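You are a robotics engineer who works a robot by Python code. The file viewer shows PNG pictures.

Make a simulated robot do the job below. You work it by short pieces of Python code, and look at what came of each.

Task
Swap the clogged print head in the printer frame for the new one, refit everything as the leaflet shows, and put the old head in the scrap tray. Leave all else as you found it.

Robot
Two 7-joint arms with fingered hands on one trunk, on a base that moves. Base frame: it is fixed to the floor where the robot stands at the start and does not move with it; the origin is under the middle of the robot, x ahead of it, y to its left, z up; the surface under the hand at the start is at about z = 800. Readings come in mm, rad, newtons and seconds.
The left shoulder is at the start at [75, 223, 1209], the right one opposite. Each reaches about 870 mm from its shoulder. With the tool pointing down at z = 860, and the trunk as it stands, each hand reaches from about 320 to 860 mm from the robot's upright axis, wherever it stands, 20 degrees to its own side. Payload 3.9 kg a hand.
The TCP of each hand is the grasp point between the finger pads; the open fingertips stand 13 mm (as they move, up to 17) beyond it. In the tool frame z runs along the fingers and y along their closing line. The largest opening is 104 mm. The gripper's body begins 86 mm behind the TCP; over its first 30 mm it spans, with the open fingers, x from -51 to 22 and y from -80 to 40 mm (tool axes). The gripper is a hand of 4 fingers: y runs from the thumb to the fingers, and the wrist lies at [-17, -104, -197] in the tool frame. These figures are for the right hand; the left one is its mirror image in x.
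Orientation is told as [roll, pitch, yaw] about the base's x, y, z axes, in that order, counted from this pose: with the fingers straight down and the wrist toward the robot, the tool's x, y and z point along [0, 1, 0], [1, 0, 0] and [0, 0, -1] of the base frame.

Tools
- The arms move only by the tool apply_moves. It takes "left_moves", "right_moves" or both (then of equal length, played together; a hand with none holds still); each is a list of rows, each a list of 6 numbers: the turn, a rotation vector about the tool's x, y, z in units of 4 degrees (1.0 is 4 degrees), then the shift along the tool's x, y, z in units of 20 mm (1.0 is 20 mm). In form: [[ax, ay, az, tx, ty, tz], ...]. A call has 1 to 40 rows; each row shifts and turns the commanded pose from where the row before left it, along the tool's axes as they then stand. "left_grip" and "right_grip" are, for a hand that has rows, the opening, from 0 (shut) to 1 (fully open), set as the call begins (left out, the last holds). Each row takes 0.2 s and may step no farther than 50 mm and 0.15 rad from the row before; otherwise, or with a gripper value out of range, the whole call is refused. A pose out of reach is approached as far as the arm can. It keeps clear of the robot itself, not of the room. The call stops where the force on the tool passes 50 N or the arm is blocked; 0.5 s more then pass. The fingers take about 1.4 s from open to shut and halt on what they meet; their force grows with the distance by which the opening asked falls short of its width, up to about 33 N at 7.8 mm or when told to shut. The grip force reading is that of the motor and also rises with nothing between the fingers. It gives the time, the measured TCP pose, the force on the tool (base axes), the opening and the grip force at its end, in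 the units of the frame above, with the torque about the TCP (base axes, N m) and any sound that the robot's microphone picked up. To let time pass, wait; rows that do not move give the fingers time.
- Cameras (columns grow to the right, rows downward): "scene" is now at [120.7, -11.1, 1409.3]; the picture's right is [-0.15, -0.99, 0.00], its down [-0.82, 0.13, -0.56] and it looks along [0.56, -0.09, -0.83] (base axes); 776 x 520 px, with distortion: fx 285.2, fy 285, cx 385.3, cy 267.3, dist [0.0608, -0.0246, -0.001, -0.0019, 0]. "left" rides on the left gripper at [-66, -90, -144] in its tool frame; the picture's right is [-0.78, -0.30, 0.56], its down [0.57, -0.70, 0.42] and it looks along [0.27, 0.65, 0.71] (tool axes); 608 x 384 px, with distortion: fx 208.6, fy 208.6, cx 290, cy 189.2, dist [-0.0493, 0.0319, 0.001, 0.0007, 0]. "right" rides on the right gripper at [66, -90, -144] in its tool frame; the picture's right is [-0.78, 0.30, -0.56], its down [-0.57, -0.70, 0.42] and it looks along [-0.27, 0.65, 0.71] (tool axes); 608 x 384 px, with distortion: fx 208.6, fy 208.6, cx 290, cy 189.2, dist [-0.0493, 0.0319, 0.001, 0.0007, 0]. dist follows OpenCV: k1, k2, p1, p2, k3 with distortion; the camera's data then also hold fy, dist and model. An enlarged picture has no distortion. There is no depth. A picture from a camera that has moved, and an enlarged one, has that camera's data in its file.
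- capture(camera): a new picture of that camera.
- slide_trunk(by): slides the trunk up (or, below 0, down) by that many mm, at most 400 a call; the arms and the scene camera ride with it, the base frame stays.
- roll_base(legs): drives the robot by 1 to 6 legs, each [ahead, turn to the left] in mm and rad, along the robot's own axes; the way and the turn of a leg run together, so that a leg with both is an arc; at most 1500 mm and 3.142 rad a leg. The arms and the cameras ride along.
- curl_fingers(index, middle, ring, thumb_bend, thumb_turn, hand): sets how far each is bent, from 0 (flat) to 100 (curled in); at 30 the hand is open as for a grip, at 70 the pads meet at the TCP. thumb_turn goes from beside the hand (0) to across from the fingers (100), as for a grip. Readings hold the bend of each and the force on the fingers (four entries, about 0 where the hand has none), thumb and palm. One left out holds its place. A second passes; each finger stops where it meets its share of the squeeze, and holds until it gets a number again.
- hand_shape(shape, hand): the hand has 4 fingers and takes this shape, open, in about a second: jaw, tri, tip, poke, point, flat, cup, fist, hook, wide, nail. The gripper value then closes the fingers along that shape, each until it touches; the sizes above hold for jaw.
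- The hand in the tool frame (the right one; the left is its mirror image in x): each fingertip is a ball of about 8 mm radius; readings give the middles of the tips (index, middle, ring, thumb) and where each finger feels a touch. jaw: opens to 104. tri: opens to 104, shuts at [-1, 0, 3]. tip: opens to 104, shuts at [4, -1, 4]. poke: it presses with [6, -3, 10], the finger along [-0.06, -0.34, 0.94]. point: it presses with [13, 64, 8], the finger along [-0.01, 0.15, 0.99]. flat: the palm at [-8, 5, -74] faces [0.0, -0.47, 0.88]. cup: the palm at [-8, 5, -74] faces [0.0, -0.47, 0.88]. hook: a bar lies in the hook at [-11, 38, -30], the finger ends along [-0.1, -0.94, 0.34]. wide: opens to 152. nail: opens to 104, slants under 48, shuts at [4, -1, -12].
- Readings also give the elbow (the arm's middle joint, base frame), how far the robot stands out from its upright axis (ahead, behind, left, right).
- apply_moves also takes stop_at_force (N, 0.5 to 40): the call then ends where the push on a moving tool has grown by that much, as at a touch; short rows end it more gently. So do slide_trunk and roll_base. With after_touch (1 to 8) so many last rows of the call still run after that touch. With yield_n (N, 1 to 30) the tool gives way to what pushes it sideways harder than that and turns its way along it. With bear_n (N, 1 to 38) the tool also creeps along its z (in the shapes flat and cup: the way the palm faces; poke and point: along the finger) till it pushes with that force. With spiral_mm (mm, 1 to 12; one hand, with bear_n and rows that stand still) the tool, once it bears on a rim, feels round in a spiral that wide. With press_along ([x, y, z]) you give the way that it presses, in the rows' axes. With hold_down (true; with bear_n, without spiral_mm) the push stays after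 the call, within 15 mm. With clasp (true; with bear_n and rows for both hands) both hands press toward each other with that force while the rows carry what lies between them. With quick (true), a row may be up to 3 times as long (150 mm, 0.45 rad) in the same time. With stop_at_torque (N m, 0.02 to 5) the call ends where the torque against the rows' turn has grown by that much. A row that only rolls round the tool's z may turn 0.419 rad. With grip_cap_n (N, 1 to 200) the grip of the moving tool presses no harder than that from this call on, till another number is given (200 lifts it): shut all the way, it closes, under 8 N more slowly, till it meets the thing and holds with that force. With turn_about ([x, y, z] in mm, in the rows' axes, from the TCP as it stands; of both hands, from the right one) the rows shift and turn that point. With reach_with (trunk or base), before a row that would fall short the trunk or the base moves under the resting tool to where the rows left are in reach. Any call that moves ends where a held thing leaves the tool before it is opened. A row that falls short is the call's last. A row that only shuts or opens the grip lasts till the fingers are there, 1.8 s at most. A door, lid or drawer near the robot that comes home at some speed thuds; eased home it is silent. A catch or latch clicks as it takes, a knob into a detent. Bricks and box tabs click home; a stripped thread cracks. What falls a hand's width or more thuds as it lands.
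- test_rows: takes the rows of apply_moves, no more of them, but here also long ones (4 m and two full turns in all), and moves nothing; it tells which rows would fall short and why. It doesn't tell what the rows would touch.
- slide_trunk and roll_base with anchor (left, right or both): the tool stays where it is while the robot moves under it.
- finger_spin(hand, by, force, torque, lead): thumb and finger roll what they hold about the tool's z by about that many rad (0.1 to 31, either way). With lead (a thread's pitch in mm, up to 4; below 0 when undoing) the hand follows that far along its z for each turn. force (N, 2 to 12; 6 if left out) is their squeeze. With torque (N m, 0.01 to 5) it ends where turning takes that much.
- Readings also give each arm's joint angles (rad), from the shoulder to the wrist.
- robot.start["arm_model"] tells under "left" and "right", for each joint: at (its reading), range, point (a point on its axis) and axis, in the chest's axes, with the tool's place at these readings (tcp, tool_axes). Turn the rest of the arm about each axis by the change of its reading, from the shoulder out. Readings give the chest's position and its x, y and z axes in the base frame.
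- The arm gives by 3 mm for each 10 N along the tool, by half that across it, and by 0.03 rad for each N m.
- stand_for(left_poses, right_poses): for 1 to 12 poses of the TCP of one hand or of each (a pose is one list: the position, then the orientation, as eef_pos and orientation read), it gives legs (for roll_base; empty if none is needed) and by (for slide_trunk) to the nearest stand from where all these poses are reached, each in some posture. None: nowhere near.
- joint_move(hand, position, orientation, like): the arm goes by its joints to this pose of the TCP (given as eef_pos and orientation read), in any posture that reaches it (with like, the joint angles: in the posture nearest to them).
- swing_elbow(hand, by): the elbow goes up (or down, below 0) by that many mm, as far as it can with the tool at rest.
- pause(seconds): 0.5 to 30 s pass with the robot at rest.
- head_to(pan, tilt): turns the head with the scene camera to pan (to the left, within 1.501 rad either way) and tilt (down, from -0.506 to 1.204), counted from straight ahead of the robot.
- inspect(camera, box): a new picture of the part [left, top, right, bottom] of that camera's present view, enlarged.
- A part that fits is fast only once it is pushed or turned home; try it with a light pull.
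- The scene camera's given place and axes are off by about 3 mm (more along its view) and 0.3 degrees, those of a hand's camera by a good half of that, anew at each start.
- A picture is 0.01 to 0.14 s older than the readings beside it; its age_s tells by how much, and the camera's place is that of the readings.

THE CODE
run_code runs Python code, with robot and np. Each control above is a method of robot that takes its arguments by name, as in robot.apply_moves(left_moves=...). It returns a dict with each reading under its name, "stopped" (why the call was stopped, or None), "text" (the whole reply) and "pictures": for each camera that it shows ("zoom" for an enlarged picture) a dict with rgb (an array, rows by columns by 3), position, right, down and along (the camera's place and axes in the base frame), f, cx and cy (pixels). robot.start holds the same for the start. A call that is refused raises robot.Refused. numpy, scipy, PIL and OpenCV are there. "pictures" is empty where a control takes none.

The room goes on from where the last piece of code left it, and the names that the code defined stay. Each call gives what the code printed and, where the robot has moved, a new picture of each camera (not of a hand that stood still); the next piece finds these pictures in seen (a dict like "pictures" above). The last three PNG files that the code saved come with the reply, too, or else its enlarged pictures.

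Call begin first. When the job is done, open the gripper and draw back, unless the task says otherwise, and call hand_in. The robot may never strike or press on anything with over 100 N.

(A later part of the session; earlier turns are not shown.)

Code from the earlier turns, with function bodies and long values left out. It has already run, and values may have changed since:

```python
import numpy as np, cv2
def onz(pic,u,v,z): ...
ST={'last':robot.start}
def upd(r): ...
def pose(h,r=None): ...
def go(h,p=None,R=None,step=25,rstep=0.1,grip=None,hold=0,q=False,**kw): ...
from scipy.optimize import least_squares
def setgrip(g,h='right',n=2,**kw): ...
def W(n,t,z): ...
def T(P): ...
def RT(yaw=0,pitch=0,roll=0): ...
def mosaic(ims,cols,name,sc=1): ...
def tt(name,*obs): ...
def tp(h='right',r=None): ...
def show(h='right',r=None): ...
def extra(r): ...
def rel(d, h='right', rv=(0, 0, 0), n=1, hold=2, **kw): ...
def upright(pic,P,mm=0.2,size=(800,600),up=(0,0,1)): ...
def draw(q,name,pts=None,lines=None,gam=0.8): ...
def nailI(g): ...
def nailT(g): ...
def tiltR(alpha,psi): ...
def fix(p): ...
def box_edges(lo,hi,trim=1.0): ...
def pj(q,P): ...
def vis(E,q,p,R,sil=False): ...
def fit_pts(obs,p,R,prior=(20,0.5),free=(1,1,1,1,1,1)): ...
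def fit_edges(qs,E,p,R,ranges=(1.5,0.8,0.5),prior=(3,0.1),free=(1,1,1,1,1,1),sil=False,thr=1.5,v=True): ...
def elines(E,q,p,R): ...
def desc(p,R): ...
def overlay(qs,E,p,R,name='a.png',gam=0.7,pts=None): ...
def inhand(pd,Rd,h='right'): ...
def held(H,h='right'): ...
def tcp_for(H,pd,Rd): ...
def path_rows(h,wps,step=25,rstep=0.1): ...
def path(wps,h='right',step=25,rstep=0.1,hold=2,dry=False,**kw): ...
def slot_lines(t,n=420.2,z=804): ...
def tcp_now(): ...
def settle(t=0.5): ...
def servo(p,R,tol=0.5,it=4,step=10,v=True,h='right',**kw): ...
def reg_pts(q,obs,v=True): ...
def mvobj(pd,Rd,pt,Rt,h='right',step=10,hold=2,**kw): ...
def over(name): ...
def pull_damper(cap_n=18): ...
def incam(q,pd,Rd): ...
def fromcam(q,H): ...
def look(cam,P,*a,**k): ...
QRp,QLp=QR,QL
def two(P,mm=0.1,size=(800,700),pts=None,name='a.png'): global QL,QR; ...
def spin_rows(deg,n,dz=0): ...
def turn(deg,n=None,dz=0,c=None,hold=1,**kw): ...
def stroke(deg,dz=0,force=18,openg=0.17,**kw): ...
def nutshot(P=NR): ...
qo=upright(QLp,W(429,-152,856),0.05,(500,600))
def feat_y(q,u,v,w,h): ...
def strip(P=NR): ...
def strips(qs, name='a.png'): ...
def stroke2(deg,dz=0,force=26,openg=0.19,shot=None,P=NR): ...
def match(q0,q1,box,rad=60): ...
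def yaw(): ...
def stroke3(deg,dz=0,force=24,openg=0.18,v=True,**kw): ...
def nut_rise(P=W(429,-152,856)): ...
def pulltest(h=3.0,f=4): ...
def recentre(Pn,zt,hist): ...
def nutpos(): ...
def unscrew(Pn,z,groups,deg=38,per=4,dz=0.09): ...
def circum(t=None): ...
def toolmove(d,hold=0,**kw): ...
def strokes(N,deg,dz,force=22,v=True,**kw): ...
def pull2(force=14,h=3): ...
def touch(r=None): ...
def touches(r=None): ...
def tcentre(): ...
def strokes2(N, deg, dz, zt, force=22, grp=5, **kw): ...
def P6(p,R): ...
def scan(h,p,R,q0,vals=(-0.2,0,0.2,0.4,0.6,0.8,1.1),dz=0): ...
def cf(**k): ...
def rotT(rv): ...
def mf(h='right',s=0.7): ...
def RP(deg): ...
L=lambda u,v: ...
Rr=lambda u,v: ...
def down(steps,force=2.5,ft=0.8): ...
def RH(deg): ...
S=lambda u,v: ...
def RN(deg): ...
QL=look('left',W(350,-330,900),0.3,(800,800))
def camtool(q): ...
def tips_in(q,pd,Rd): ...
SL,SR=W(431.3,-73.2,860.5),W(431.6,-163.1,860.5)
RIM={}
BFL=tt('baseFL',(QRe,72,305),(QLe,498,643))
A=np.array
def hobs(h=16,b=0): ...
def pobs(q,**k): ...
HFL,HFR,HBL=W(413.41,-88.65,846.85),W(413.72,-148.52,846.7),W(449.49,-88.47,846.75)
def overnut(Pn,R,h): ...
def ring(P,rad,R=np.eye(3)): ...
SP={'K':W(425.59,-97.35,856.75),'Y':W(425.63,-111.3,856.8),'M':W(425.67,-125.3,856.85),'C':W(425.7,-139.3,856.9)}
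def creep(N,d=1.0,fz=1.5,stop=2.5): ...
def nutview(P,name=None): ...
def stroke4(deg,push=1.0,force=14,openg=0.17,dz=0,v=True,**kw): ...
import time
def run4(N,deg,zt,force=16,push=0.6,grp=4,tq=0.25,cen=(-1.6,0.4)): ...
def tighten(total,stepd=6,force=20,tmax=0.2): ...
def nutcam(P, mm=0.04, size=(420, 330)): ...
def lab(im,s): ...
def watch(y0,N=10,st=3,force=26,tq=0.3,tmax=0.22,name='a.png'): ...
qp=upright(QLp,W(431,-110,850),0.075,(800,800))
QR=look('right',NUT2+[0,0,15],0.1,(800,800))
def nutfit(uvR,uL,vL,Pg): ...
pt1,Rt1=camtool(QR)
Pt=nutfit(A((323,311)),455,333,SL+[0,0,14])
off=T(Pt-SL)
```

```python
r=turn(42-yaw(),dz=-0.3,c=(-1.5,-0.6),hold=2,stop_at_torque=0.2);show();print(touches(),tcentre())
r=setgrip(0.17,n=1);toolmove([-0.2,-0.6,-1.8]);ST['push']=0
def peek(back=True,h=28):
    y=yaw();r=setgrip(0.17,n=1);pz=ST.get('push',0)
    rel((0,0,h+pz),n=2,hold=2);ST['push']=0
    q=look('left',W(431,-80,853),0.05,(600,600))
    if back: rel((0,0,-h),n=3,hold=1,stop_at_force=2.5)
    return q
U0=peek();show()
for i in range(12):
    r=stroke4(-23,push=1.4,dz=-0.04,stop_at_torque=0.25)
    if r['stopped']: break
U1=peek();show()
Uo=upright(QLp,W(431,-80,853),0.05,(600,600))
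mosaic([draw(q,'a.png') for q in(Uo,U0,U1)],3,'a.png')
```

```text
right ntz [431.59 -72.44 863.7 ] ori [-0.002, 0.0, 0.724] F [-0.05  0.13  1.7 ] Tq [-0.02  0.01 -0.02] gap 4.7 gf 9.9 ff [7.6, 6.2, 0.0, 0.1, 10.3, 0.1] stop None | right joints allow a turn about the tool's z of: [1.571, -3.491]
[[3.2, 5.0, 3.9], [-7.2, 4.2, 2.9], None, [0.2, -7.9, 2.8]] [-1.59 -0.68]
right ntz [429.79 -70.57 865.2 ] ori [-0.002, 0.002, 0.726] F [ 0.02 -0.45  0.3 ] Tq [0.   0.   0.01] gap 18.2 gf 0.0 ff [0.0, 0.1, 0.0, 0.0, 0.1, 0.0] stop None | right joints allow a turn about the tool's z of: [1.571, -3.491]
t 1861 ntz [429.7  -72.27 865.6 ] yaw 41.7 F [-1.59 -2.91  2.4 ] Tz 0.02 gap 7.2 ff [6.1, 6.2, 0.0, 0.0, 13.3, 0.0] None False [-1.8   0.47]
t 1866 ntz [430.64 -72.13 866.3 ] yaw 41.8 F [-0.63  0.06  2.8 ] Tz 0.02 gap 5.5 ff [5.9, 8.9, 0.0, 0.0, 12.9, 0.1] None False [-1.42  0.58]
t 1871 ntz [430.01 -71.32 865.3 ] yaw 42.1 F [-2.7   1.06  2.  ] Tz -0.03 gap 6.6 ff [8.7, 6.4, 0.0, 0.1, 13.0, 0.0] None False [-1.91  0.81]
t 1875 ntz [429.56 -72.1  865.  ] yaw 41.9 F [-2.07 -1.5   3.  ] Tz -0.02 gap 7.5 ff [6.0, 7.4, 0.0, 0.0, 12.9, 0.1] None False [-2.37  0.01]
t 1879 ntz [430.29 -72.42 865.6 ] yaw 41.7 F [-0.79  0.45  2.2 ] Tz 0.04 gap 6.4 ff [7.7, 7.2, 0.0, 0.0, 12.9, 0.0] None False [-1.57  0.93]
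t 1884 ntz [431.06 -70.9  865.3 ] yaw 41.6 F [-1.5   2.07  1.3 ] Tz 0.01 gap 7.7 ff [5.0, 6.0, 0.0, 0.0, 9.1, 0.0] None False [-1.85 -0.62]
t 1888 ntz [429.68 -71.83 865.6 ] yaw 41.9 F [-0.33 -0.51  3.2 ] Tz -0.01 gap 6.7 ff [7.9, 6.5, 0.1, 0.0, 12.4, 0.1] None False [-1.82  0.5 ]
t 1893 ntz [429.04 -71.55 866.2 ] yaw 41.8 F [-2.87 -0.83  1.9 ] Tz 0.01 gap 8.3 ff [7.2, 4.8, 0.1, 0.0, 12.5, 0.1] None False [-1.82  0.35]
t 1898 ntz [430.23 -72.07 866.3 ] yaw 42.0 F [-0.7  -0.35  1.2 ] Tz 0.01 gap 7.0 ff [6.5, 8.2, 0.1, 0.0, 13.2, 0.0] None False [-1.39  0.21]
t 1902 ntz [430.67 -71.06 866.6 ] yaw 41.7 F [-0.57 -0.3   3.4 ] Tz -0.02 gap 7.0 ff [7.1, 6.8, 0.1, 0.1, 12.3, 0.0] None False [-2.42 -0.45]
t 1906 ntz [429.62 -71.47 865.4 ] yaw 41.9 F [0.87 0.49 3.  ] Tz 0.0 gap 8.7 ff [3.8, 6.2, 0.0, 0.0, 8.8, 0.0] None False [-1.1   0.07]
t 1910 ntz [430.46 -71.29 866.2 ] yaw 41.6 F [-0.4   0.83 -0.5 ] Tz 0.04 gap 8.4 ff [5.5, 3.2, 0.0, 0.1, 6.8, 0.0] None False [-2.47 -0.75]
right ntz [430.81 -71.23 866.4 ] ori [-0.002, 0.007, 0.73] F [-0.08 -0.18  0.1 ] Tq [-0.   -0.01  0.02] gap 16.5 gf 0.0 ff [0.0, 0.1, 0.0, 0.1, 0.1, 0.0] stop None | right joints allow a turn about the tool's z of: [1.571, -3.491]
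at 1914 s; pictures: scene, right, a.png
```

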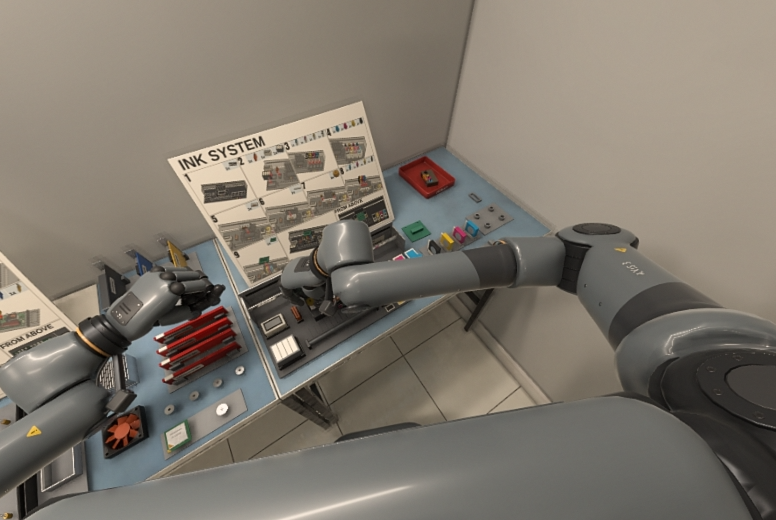

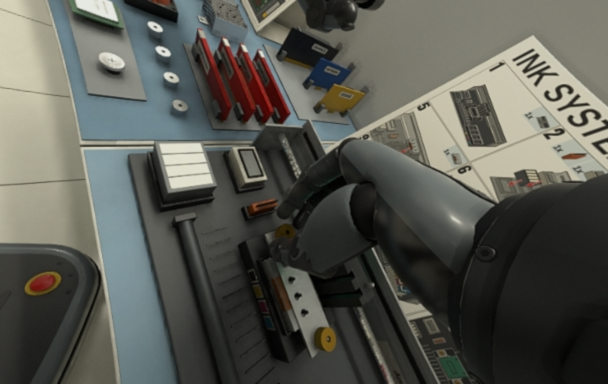

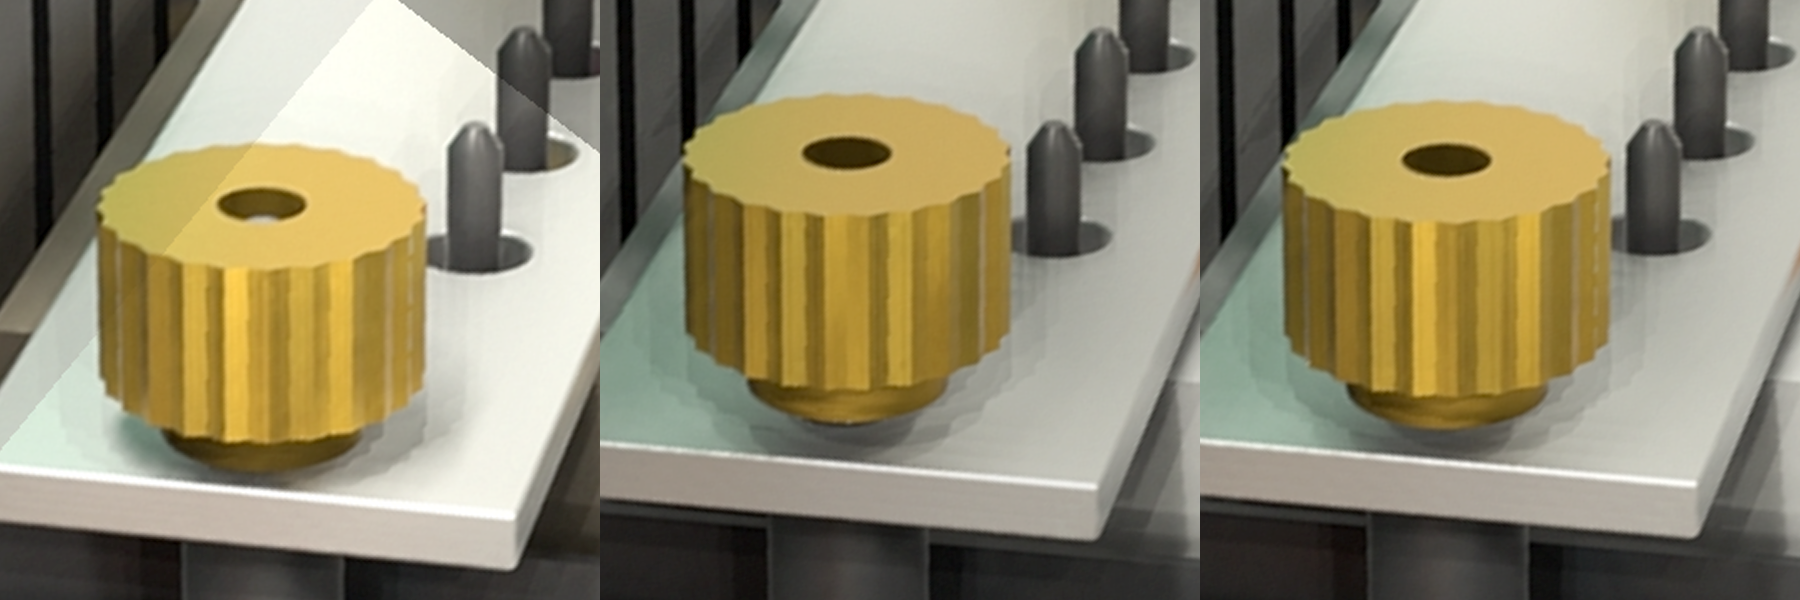

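```python
rel((0,0,-0.9),hold=0)
t0=time.time()
r,zt=run4(16,-23.5,864.7,push=0.5,cen=(-1.7,0.1))
print(time.time()-t0)
if not r['stopped']: r,zt=run4(16,-23.5,zt,push=0.5,cen=(-1.7,0.1))
U2=peek();show();print(zt)
mosaic([draw(q,'a.png') for q in(Uo,U1,U2)],3,'a.png')
```

```text
4 yaw 41.7 centre err [-0.05 -0.26] z err 1.5 0.03/1/0 0.04/1/-0 0.03/0/0 -0.02/2/1
8 yaw 41.4 centre err [-0.19  0.34] z err 0.0 0.02/1/1 0.01/4/0 0.03/2/-0 0.00/1/1
12 yaw 41.3 centre err [-0.06 -0.32] z err 1.0 0.01/1/0 -0.01/3/-0 0.00/4/0 0.04/2/1
16 yaw 41.1 centre err [-0.48  1.15] z err 0.7 0.02/2/-0 0.00/4/-1 -0.01/3/0 0.03/5/-0
75.32792973518372
4 yaw 41.3 centre err [ 0.37 -0.13] z err 0.9 0.01/1/0 -0.02/3/-0 0.03/4/1 -0.01/3/-0
8 yaw 41.1 centre err [-0.56  0.24] z err 0.7 0.07/3/1 -0.02/1/-0 0.02/4/0 -0.02/3/1
12 yaw 41.0 centre err [ 0.21 -0.95] z err 0.9 -0.02/3/0 -0.02/2/-0 0.00/2/-0 0.00/1/1
16 yaw 40.7 centre err [ 0.32 -0.08] z err 1.3 -0.01/4/-0 0.04/4/-0 0.00/1/1 0.05/0/-0
right ntz [430.39 -70.94 862.8 ] ori [-0.006, 0.005, 0.715] F [0.34 0.29 0.3 ] Tq [ 0.01 -0.03  0.  ] gap 18.1 gf 0.0 ff [0.1, 0.0, 0.0, 0.0, 0.0, 0.0] stop None | right joints allow a turn about the tool's z of: [2.269, -0.349]
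863.3840000000012
at 2074 s; pictures: scene, right, a.png
```

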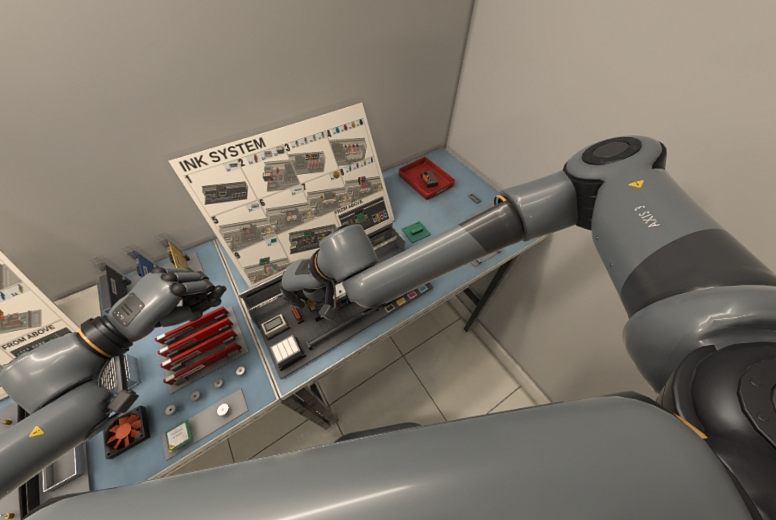

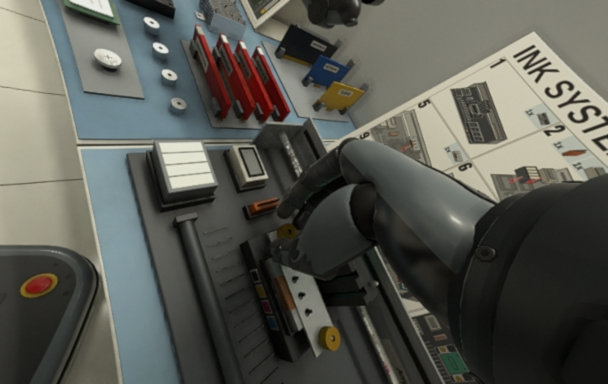

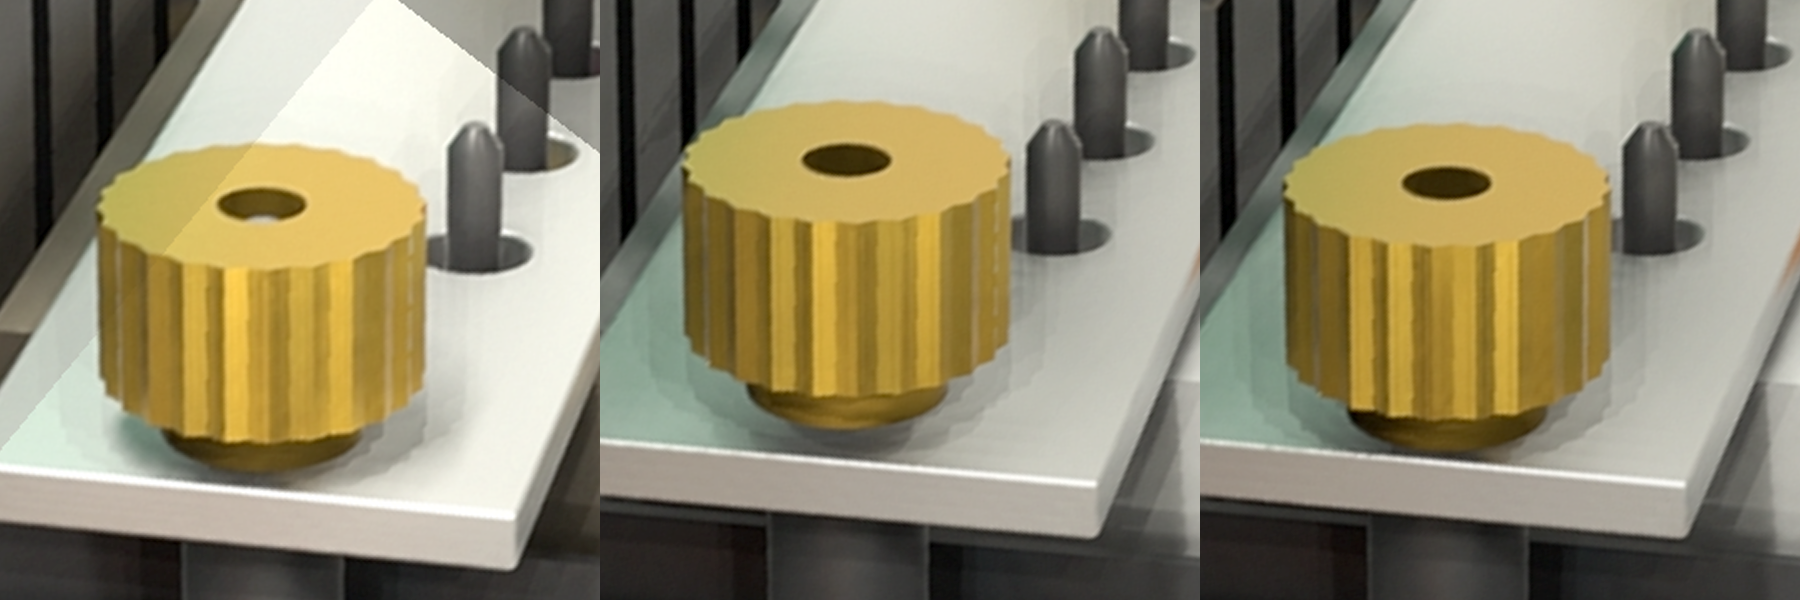

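```python
def elbow_fix(z=1050):
    p0,R0=pose('right');rel((0,0,28),n=2,hold=1)
    for i in range(3):
        e=ST['last']['right_elbow'][2]
        if e<z+35: break
        r=upd(robot.swing_elbow(hand='right',by=float(z-e)))
    print('elbow',ST['last']['right_elbow'],ST['last']['right_joint angles'])
    go('right',p0+[0,0,12],R0,step=10,hold=2,q=True);r=go('right',p0,R0,step=6,hold=2,q=True,stop_at_force=2.5);show()
elbow_fix()
r=turn(42-yaw())
r,zt=run4(16,-23.5,863.1,push=0.4,force=18,cen=(-1.7,0.1))
U3=peek();show();print(zt,ST['last']['right_elbow'])
mosaic([draw(q,'a.png') for q in(Uo,U2,U3)],3,'a.png')
```

```text
elbow [305.1, -334.1, 1061.4] [0.852, 0.613, -1.232, 2.108, 0.698, -1.075, 0.497]
right ntz [429.52 -70.45 864.5 ] ori [-0.005, 0.004, 0.715] F [-0.18  0.08  1.1 ] Tq [ 0.02  0.   -0.01] gap 18.1 gf 0.1 ff [0.1, 0.0, 0.0, 0.0, 0.0, 0.1] stop None | right joints allow a turn about the tool's z of: [1.571, -3.491]
4 yaw 41.9 centre err [-0.08 -0.13] z err -0.1 0.01/3/1 0.04/0/0 0.05/1/-1 0.04/1/-1
8 yaw 41.8 centre err [-0.36  0.44] z err 0.6 0.04/4/-0 0.03/4/-0 0.02/2/-0 0.04/1/-0
12 yaw 41.5 centre err [-0.69  1.06] z err -0.7 0.03/4/2 0.03/4/1R 0.05/5/-0R 0.07/3/1R
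16 yaw 42.1 centre err [-0.75  0.84] z err -0.3 0.03/2/2R 0.07/3/1R 0.08/4/3R 0.17/3/1
right ntz [432.68 -72.7  862.4 ] ori [-0.006, 0.001, 0.724] F [-0.12  0.49  0.  ] Tq [-0.03 -0.01 -0.04] gap 18.5 gf 0.0 ff [0.1, 0.0, 0.0, 0.1, 0.1, 0.1] stop None | right joints allow a turn about the tool's z of: [1.571, -3.491]
862.4420000000006 [328.3, -336.2, 1097.3]
at 2159 s; pictures: scene, a.png
```

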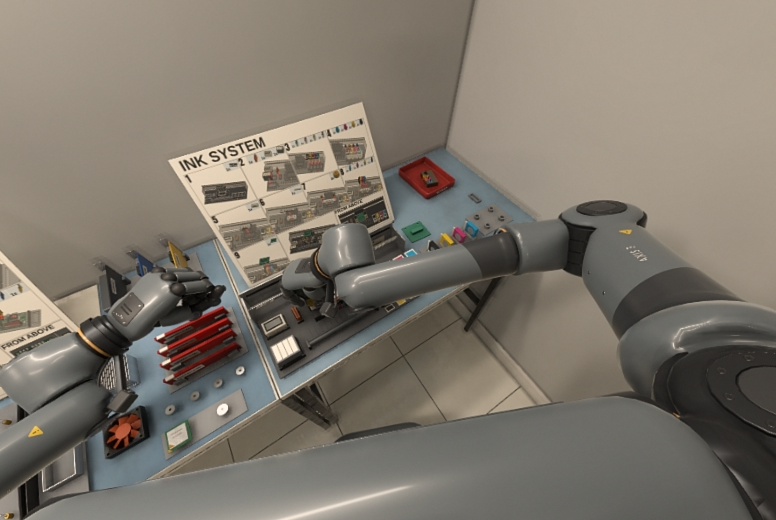

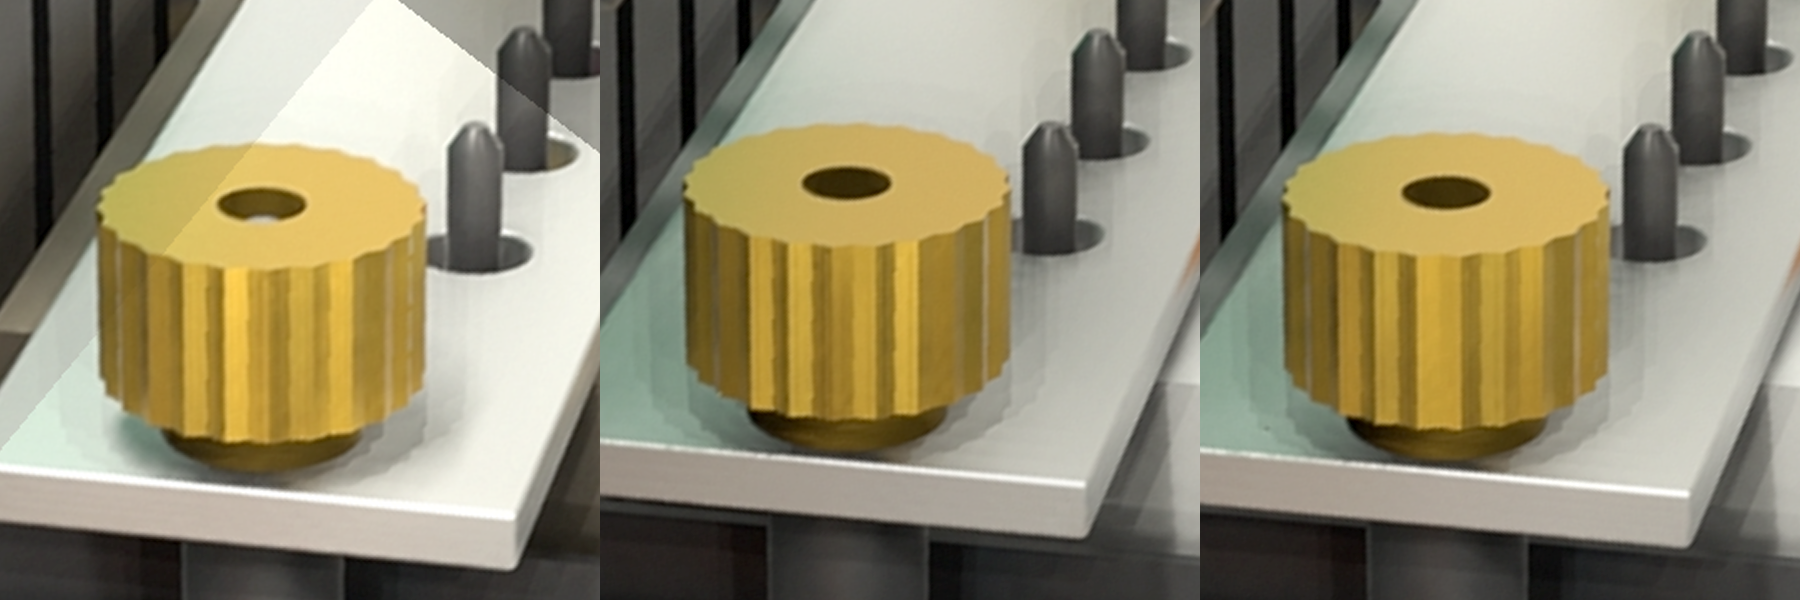

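```python
rel((-1.3,0.6,0.5),hold=0)
r=turn(44.5-yaw())
r,zt=run4(8,-21.5,862.7,push=0.3,force=22,cen=(-2.1,0.5),tq=0.2)
U4=peek();show();print(zt,ST['last']['right_elbow'])
mosaic([draw(q,'a.png') for q in(Uo,U3,U4)],3,'a.png')
```

```text
4 yaw 44.4 centre err [ 0.74 -0.74] z err 0.4 0.01/2/-1 0.01/3/-0 0.00/5/0 0.06/1/-1
8 yaw 44.4 centre err [-0.58 -0.32] z err 0.3 0.02/2/1 0.04/3/1 0.05/1/-1 0.05/6/0
right ntz [429.62 -70.71 864.  ] ori [-0.004, 0.004, 0.777] F [0.98 0.01 0.2 ] Tq [0.   0.01 0.  ] gap 18.4 gf 0.1 ff [0.0, 0.0, 0.0, 0.0, 0.0, 0.0] stop None | right joints allow a turn about the tool's z of: [2.269, -3.491]
862.3989999999997 [342.1, -334.3, 1131.6]
at 2202 s; pictures: scene, a.png
```

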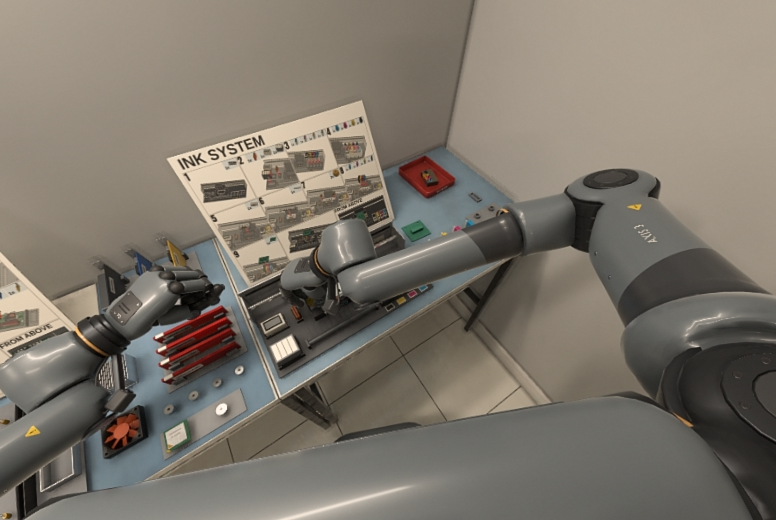

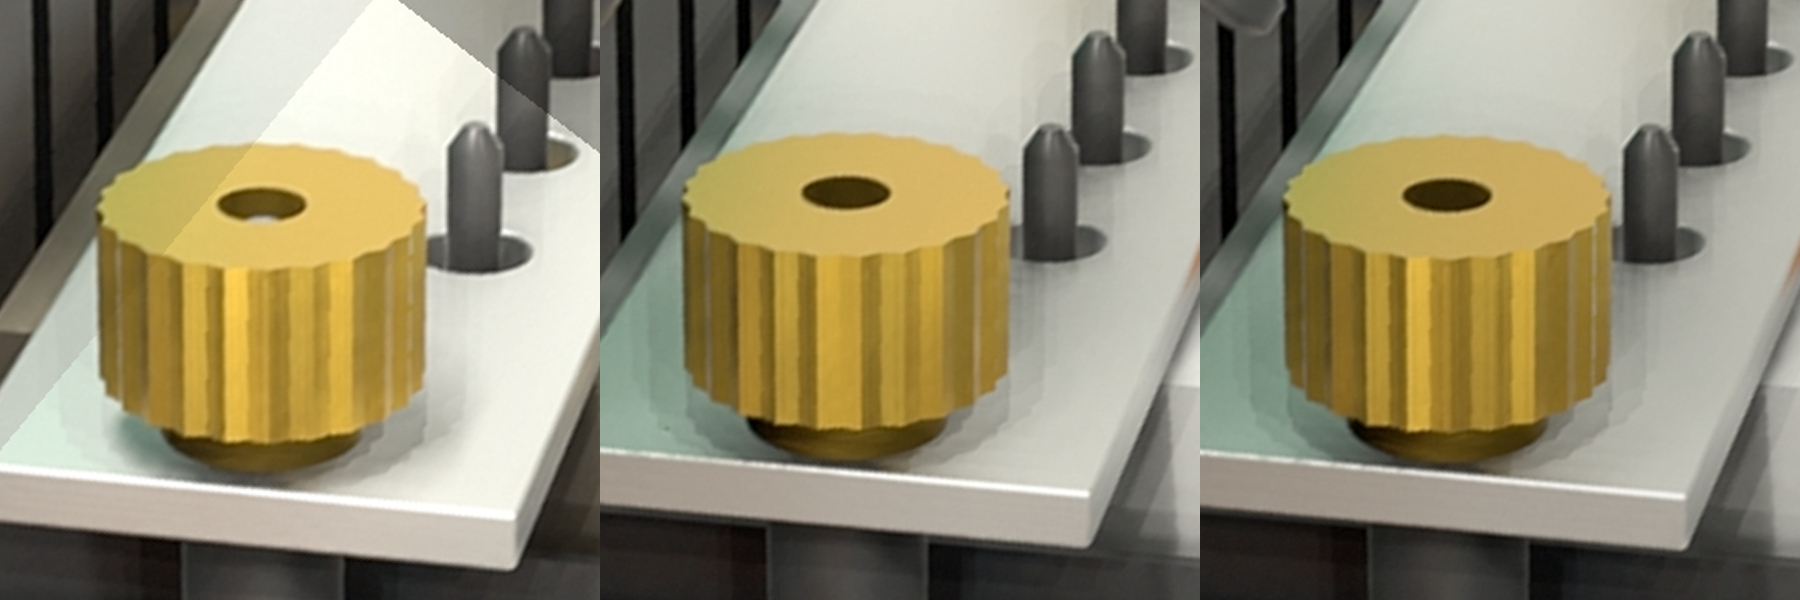

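```python
P_nutL=pose('right')
rel((0,0,60),n=3,hold=1)
for i in range(3):
    e=ST['last']['right_elbow'][2]
    if e<1100: break
    r=upd(robot.swing_elbow(hand='right',by=float(1065-e)))
qn=look('left',W(431,-110,850),0.075,(800,800))
mosaic([draw(q,'a.png') for q in(qp,qn)],2,'a.png')
qr2=look('left',W(429,-152,856),0.05,(500,600))
mosaic([draw(q,'b.png') for q in(qo,qr2)],2,'b.png')
QR=look('right',W(431,-118,850),0.1,(1100,1000),name='c.png')
```

```text
at 2205 s; pictures: scene, right, a.png, b.png, c.png
```

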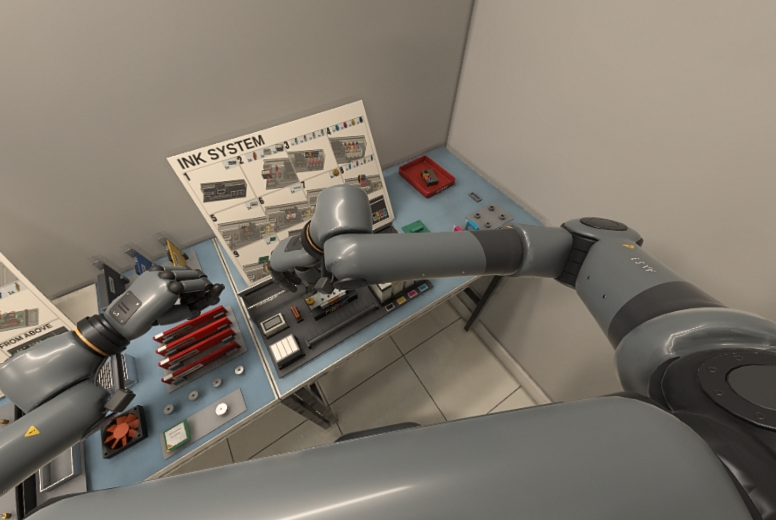

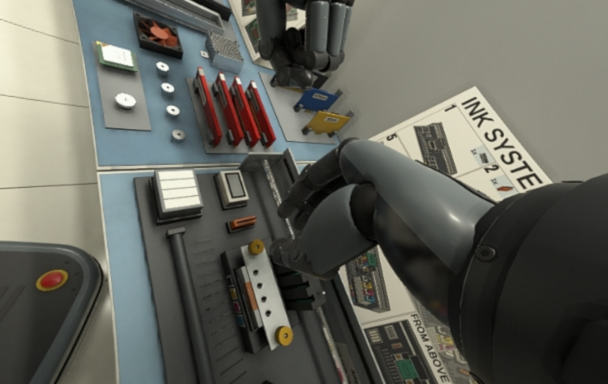

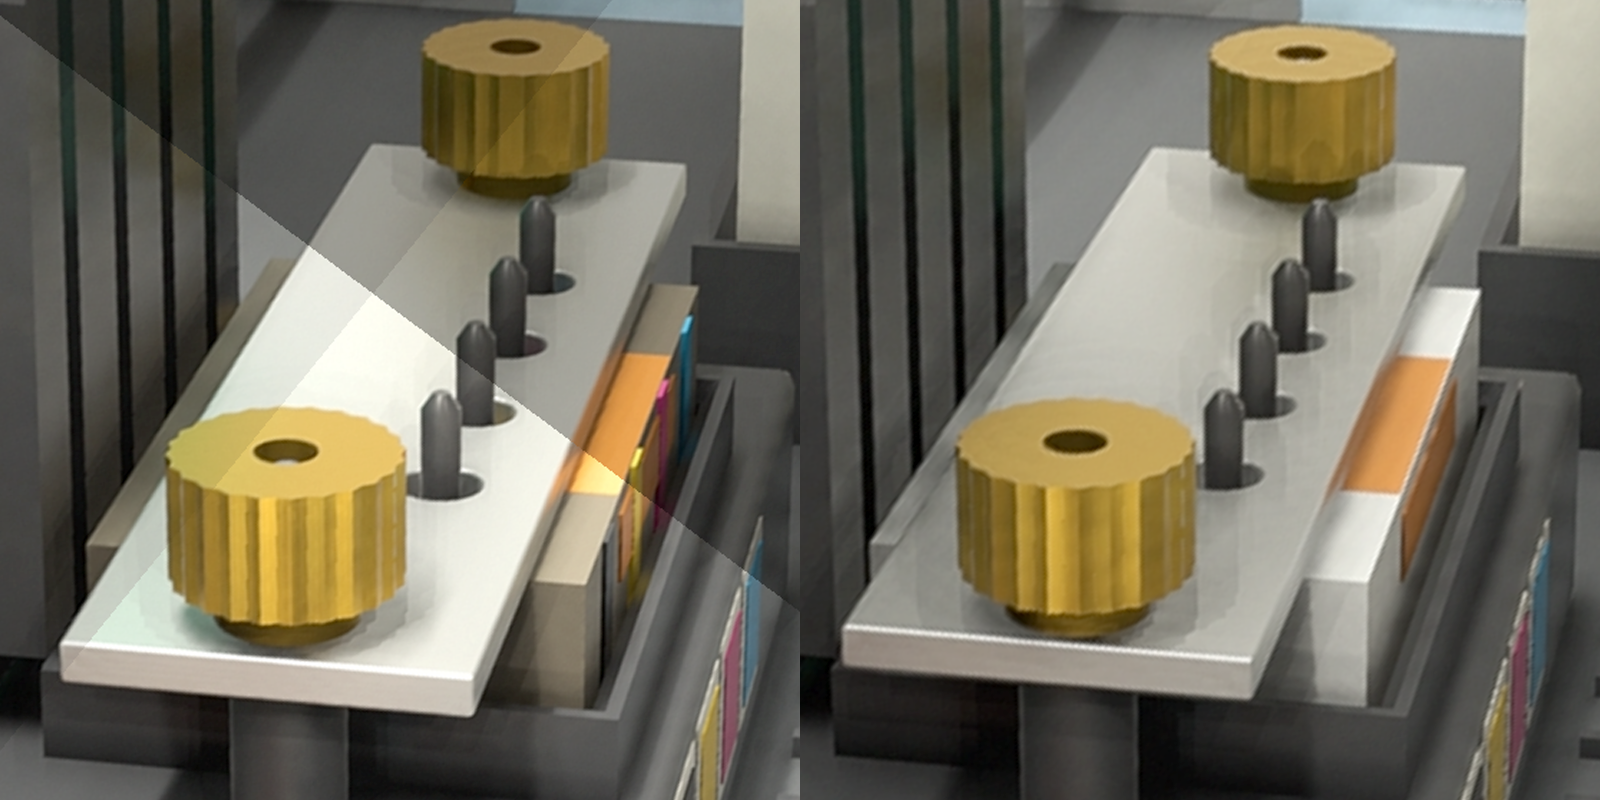

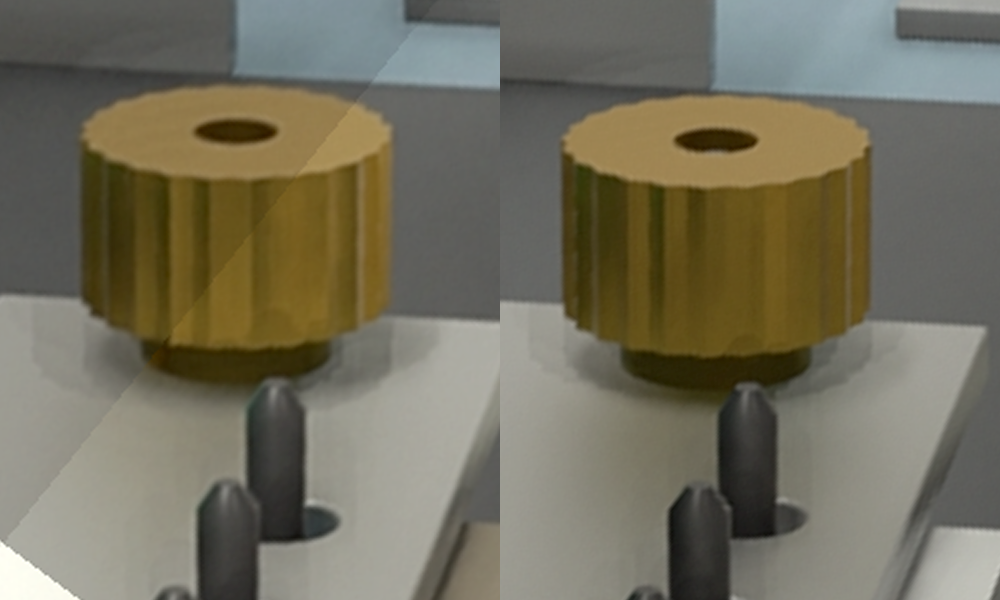

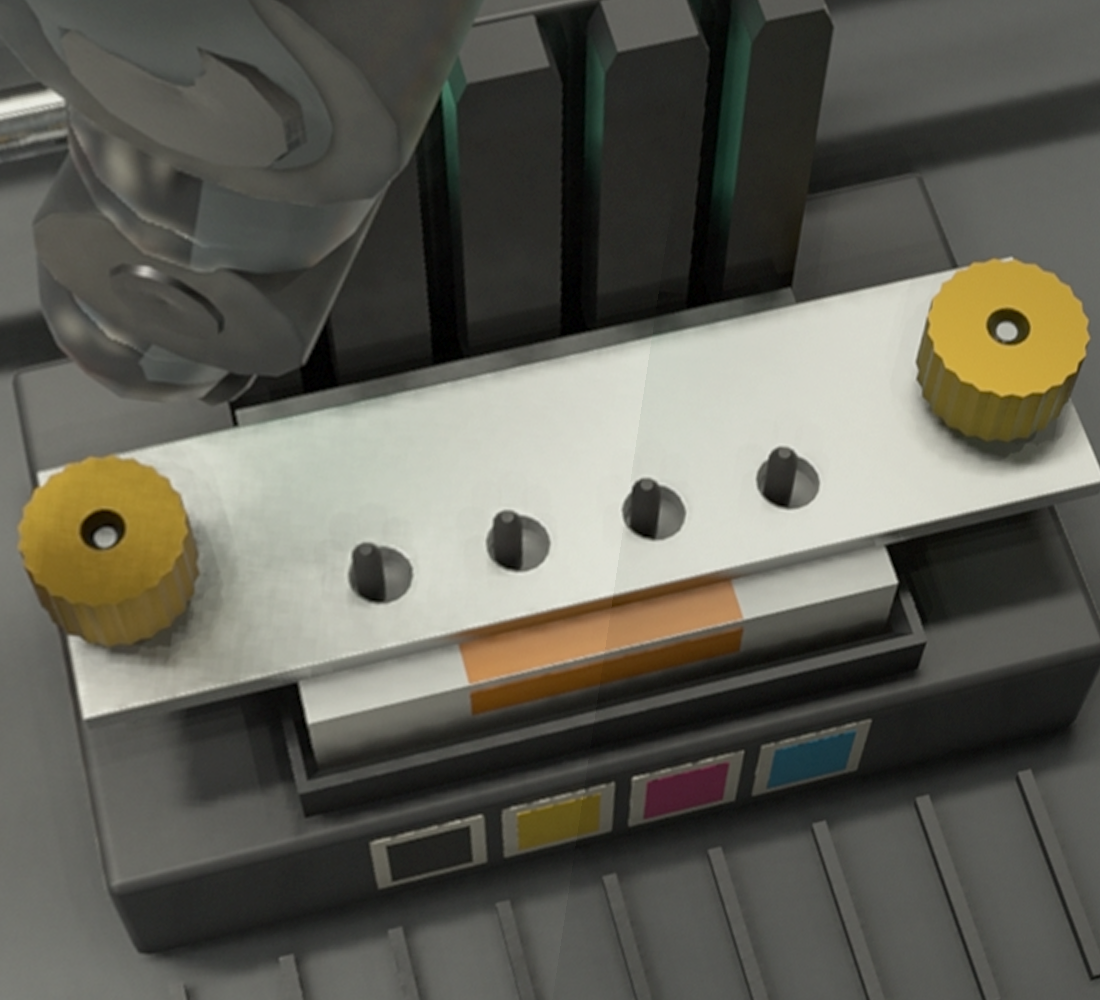

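```python
print(ST['last']['right_bend'],ST['last']['right_fingertips'],ST['last']['right_finger_gap'])
QS=look('scene',W(510,-60,845),0.3,(800,700));QL=look('left',W(510,-60,845),0.25,(800,700))
pts=[W(n,t,z) for n,t,z in((480,-79,850),(500,-79,850),(520,-79,850),(540,-79,850),(540,-79,870))]
mosaic([draw(q,'a.png',pts=pts,gam=0.6) for q in(QS,QL)],2,'a.png')
```

```text
[63.0, 63.0, 95.0, 63.0, 100.0] [[8.3, 16.7, 3.7], [-10.6, 15.8, 3.2], [-30.2, -7.0, -53.9], [-0.1, -18.3, 2.7]] 18.4
at 2205 s; pictures: a.png
```

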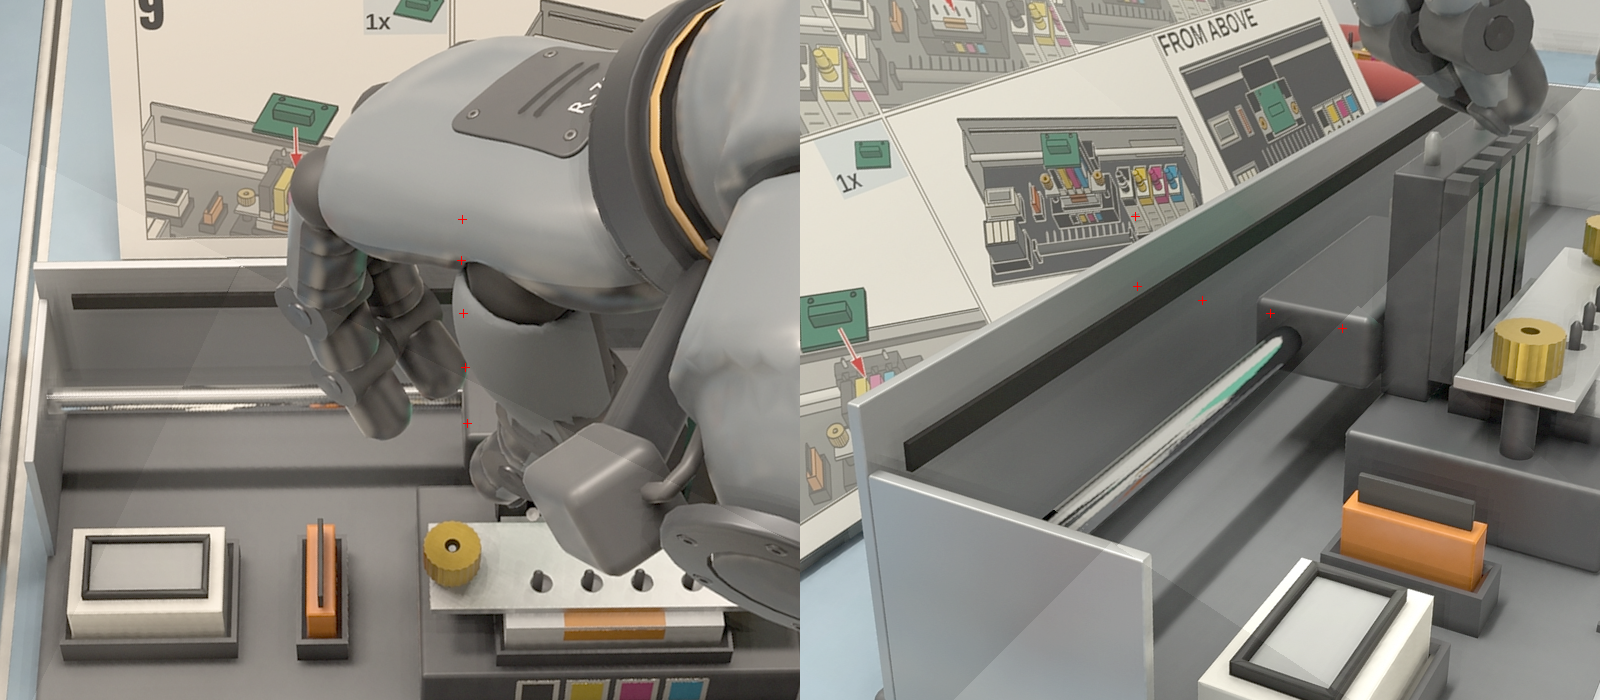

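```python
tt('back wall top front corner',(QS,35,266),(QL,58,405))
tt('side wall top front',(QS,27,460),(QL,348,555))
tt('strip end top',(QS,71,294),(QL,104,442))
tt('block front top left',(QS,470,438),(QL,566,322))
print(T(onz(QL,458,297,853)))
```

```text
back wall top front corner [520.47  46.49 873.81] [0.17, 0.17]
side wall top front [461.48  45.67 860.71] [0.1, 0.1]
strip end top [519.13  37.29 862.29] [0.06, 0.06]
block front top left [473.62 -79.73 852.41] [0.41, 0.41]
[504.44 -81.04 853.  ]
at 2205 s; pictures: none, as the robot has not moved
```

```python
r=upd(robot.hand_shape(shape='jaw',hand='right'));r=setgrip(0.19,n=6,grip_cap_n=33);print(r['right_bend'],r['right_fingertips'])
cf(ring=26);cf(ring=26)
R65=RT(np.radians(64));Pc_=SL-R65@A([-1.5,0,0]);Pc_[2]=863.0
go('right',Pc_+[0,0,20],R65,step=12,hold=2,q=True);r=go('right',Pc_,R65,step=4,hold=2,q=True,stop_at_force=2.5);show();print(touches(),r['right_elbow'])
def cclose(): return upd(robot.curl_fingers(hand='right',index=78,middle=78,thumb_bend=92))
def copen(): return upd(robot.curl_fingers(hand='right',index=62,middle=62,thumb_bend=61))
r=cclose();show();print(touches(),tcentre())
out=[]
for i in range(10):
    r=turn(-4,n=1,hold=2,c=(-1.5,0),stop_at_torque=0.3);tz=r['right_wrist_torque'][2];out.append('%.2f'%tz)
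    if r['stopped'] or tz>0.18 or 'heard' in r['text'] or touches()[2]: print(extra(r));break
print('yaw %.1f'%yaw(),' '.join(out));show();print(touches(),tcentre())
r=copen();show();print(touches(),r['right_bend'],r['right_fingertips'])
```

```text
[63.0, 62.0, 62.0, 62.0, 100.0] [[7.2, 17.1, 4.8], [-10.4, 17.6, 3.5], [-31.2, 18.1, 0.9], [-0.3, -18.7, 2.5]]
[63.0, 62.0, 27.0, 62.0, 100.0] gap 22.2 [[7.2, 17.1, 4.8], [-10.4, 17.6, 3.5], [-34.9, 62.1, -1.0], [-0.3, -18.5, 2.8]] ff [0.0, 0.0, 0.0, 0.0, 0.1, 0.0] gf 0.1 |  []
[63.0, 62.0, 26.0, 62.0, 100.0] gap 22.2 [[7.2, 17.1, 4.8], [-10.4, 17.6, 3.5], [-35.0, 65.7, -1.2], [-0.3, -18.5, 2.8]] ff [0.0, 0.0, 0.1, 0.0, 0.0, 0.0] gf 0.0 |  []
right ntz [429.88 -73.12 862.  ] ori [-0.004, 0.003, 1.115] F [-0.06  0.35  0.8 ] Tq [-0.02  0.01 -0.05] gap 22.1 gf 0.7 ff [0.1, 0.1, 0.0, 0.0, 0.8, 0.1] stop None | right joints allow a turn about the tool's z of: [1.92, -3.142]
[None, None, None, [0.7, -21.7, 12.8]] [318.3, -331.3, 1073.9]
right ntz [429.37 -71.04 862.1 ] ori [-0.004, -0.001, 1.115] F [0.78 4.57 1.4 ] Tq [ 0.02 -0.04  0.03] gap 0.3 gf 6.3 ff [0.0, 12.7, 0.0, 0.0, 0.1, 0.0] stop None | 
[None, [-7.0, 4.9, 6.4], None, None] None
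yaw 24.1 0.05 0.06 0.07 0.04 0.08 0.07 0.07 0.05 0.07 0.05
right ntz [431.73 -69.12 863.7 ] ori [-0.004, -0.009, 0.421] F [ 6.14  5.84 -0.6 ] Tq [ 0.04 -0.01  0.05] gap 0.3 gf 5.5 ff [0.0, 10.7, 0.0, 0.1, 0.1, 0.0] stop None | right joints allow a turn about the tool's z of: [1.222, -3.84]
[None, [-7.1, 5.4, 5.1], None, None] None
right ntz [429.88 -71.37 862.6 ] ori [-0.004, -0.006, 0.412] F [-0.39 -0.16 -0.3 ] Tq [ 0.01 -0.03  0.03] gap 25.7 gf 0.0 ff [0.0, 0.1, 0.0, 0.0, 0.0, 0.0] stop None | 
[None, None, None, None] [62.0, 62.0, 26.0, 52.0, 100.0] [[8.4, 18.0, 4.2], [-11.4, 19.3, 3.7], [-35.0, 65.7, -1.2], [-0.9, -22.2, 2.9]]
at 2223 s; pictures: scene, right
```

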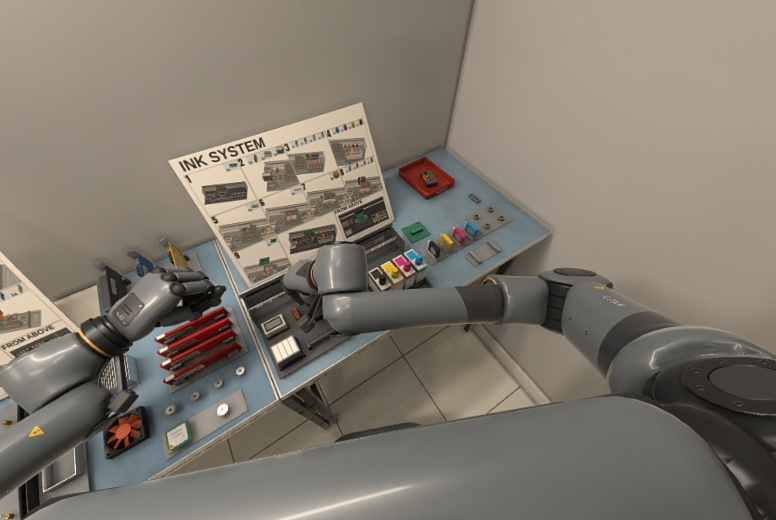

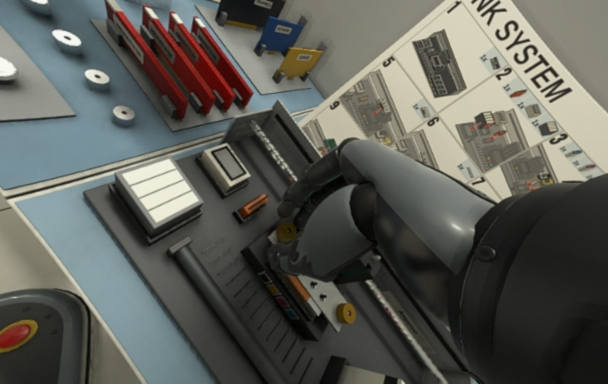

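```python
rel((0,0,40),n=3,hold=0,stop_at_force=3);turn(75-yaw(),hold=1)
r=upd(robot.hand_shape(shape='tri',hand='right'));r=setgrip(0.17,n=5,grip_cap_n=24);print(r['right_fingertips'])
U5=look('left',W(431,-80,853),0.05,(600,600))
R100=RT(np.radians(98));Pc_=SL-R100@A([-1.5,0,0]);Pc_[2]=863.3
go('right',Pc_+[0,0,16],R100,step=12,hold=2,q=True);r=go('right',Pc_,R100,step=3,hold=2,q=True,stop_at_force=2);show();print(touches(),r['right_elbow'])
def longstroke(y1=45,st=4,force=24,tmax=0.17):
    r=setgrip(0.0,n=3,grip_cap_n=force);out=['%.2f'%r['right_wrist_torque'][2]];c0=tcentre();tz=[]
    if c0 is None: print('no grip',touches());return r,None
    while yaw()>y1+1.5:
        r=turn(-min(st,yaw()-y1),n=1,hold=1,c=(-1.5,0),stop_at_torque=0.3);tz.append(r['right_wrist_torque'][2]);out.append('%.2f'%tz[-1])
        if r['stopped'] or (len(tz)>1 and np.mean(tz[-2:])>tmax) or 'heard' in r['text'] or touches()[2]: print(extra(r));break
    c1=tcentre();print('yaw %.1f'%yaw(),'z',tp()[0][2],' '.join(out),'| c',c0,c1,'F',T(np.array(r['right_force'])),r['right_finger forces'],touches())
    return r,c0
r,c0=longstroke()
U6=peek(back=False,h=28)
mosaic([draw(q,'a.png') for q in(Uo,U5,U6)],3,'a.png')
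```

```text
[[7.8, 15.4, 4.2], [-10.4, 16.7, 2.8], [-30.3, -6.7, -54.1], [-0.4, -18.1, 2.6]]
right ntz [430.37 -74.75 863.9 ] ori [-0.002, 0.003, 1.712] F [-0.33 -0.51  0.6 ] Tq [0.02 0.01 0.01] gap 18.8 gf 0.1 ff [0.1, 0.1, 0.1, 0.0, 0.0, 0.0] stop None | right joints allow a turn about the tool's z of: [2.618, -2.443]
[None, None, None, None] [336.6, -290.7, 1086.9]
yaw 46.3 z 868.4 -0.04 -0.04 0.03 0.03 0.02 0.01 0.03 0.06 0.06 0.06 -0.02 0.01 0.05 -0.01 | c [-1.38  1.89] [-1.55  1.91] F [-1.57  1.66  6.9 ] [15.0, 13.1, 0.0, 0.0, 19.8, 0.0] [[3.7, 5.8, 8.2], [-7.0, 5.5, 10.0], None, [-2.8, -4.5, 8.2]]
at 2247 s; pictures: scene, right, a.png
```

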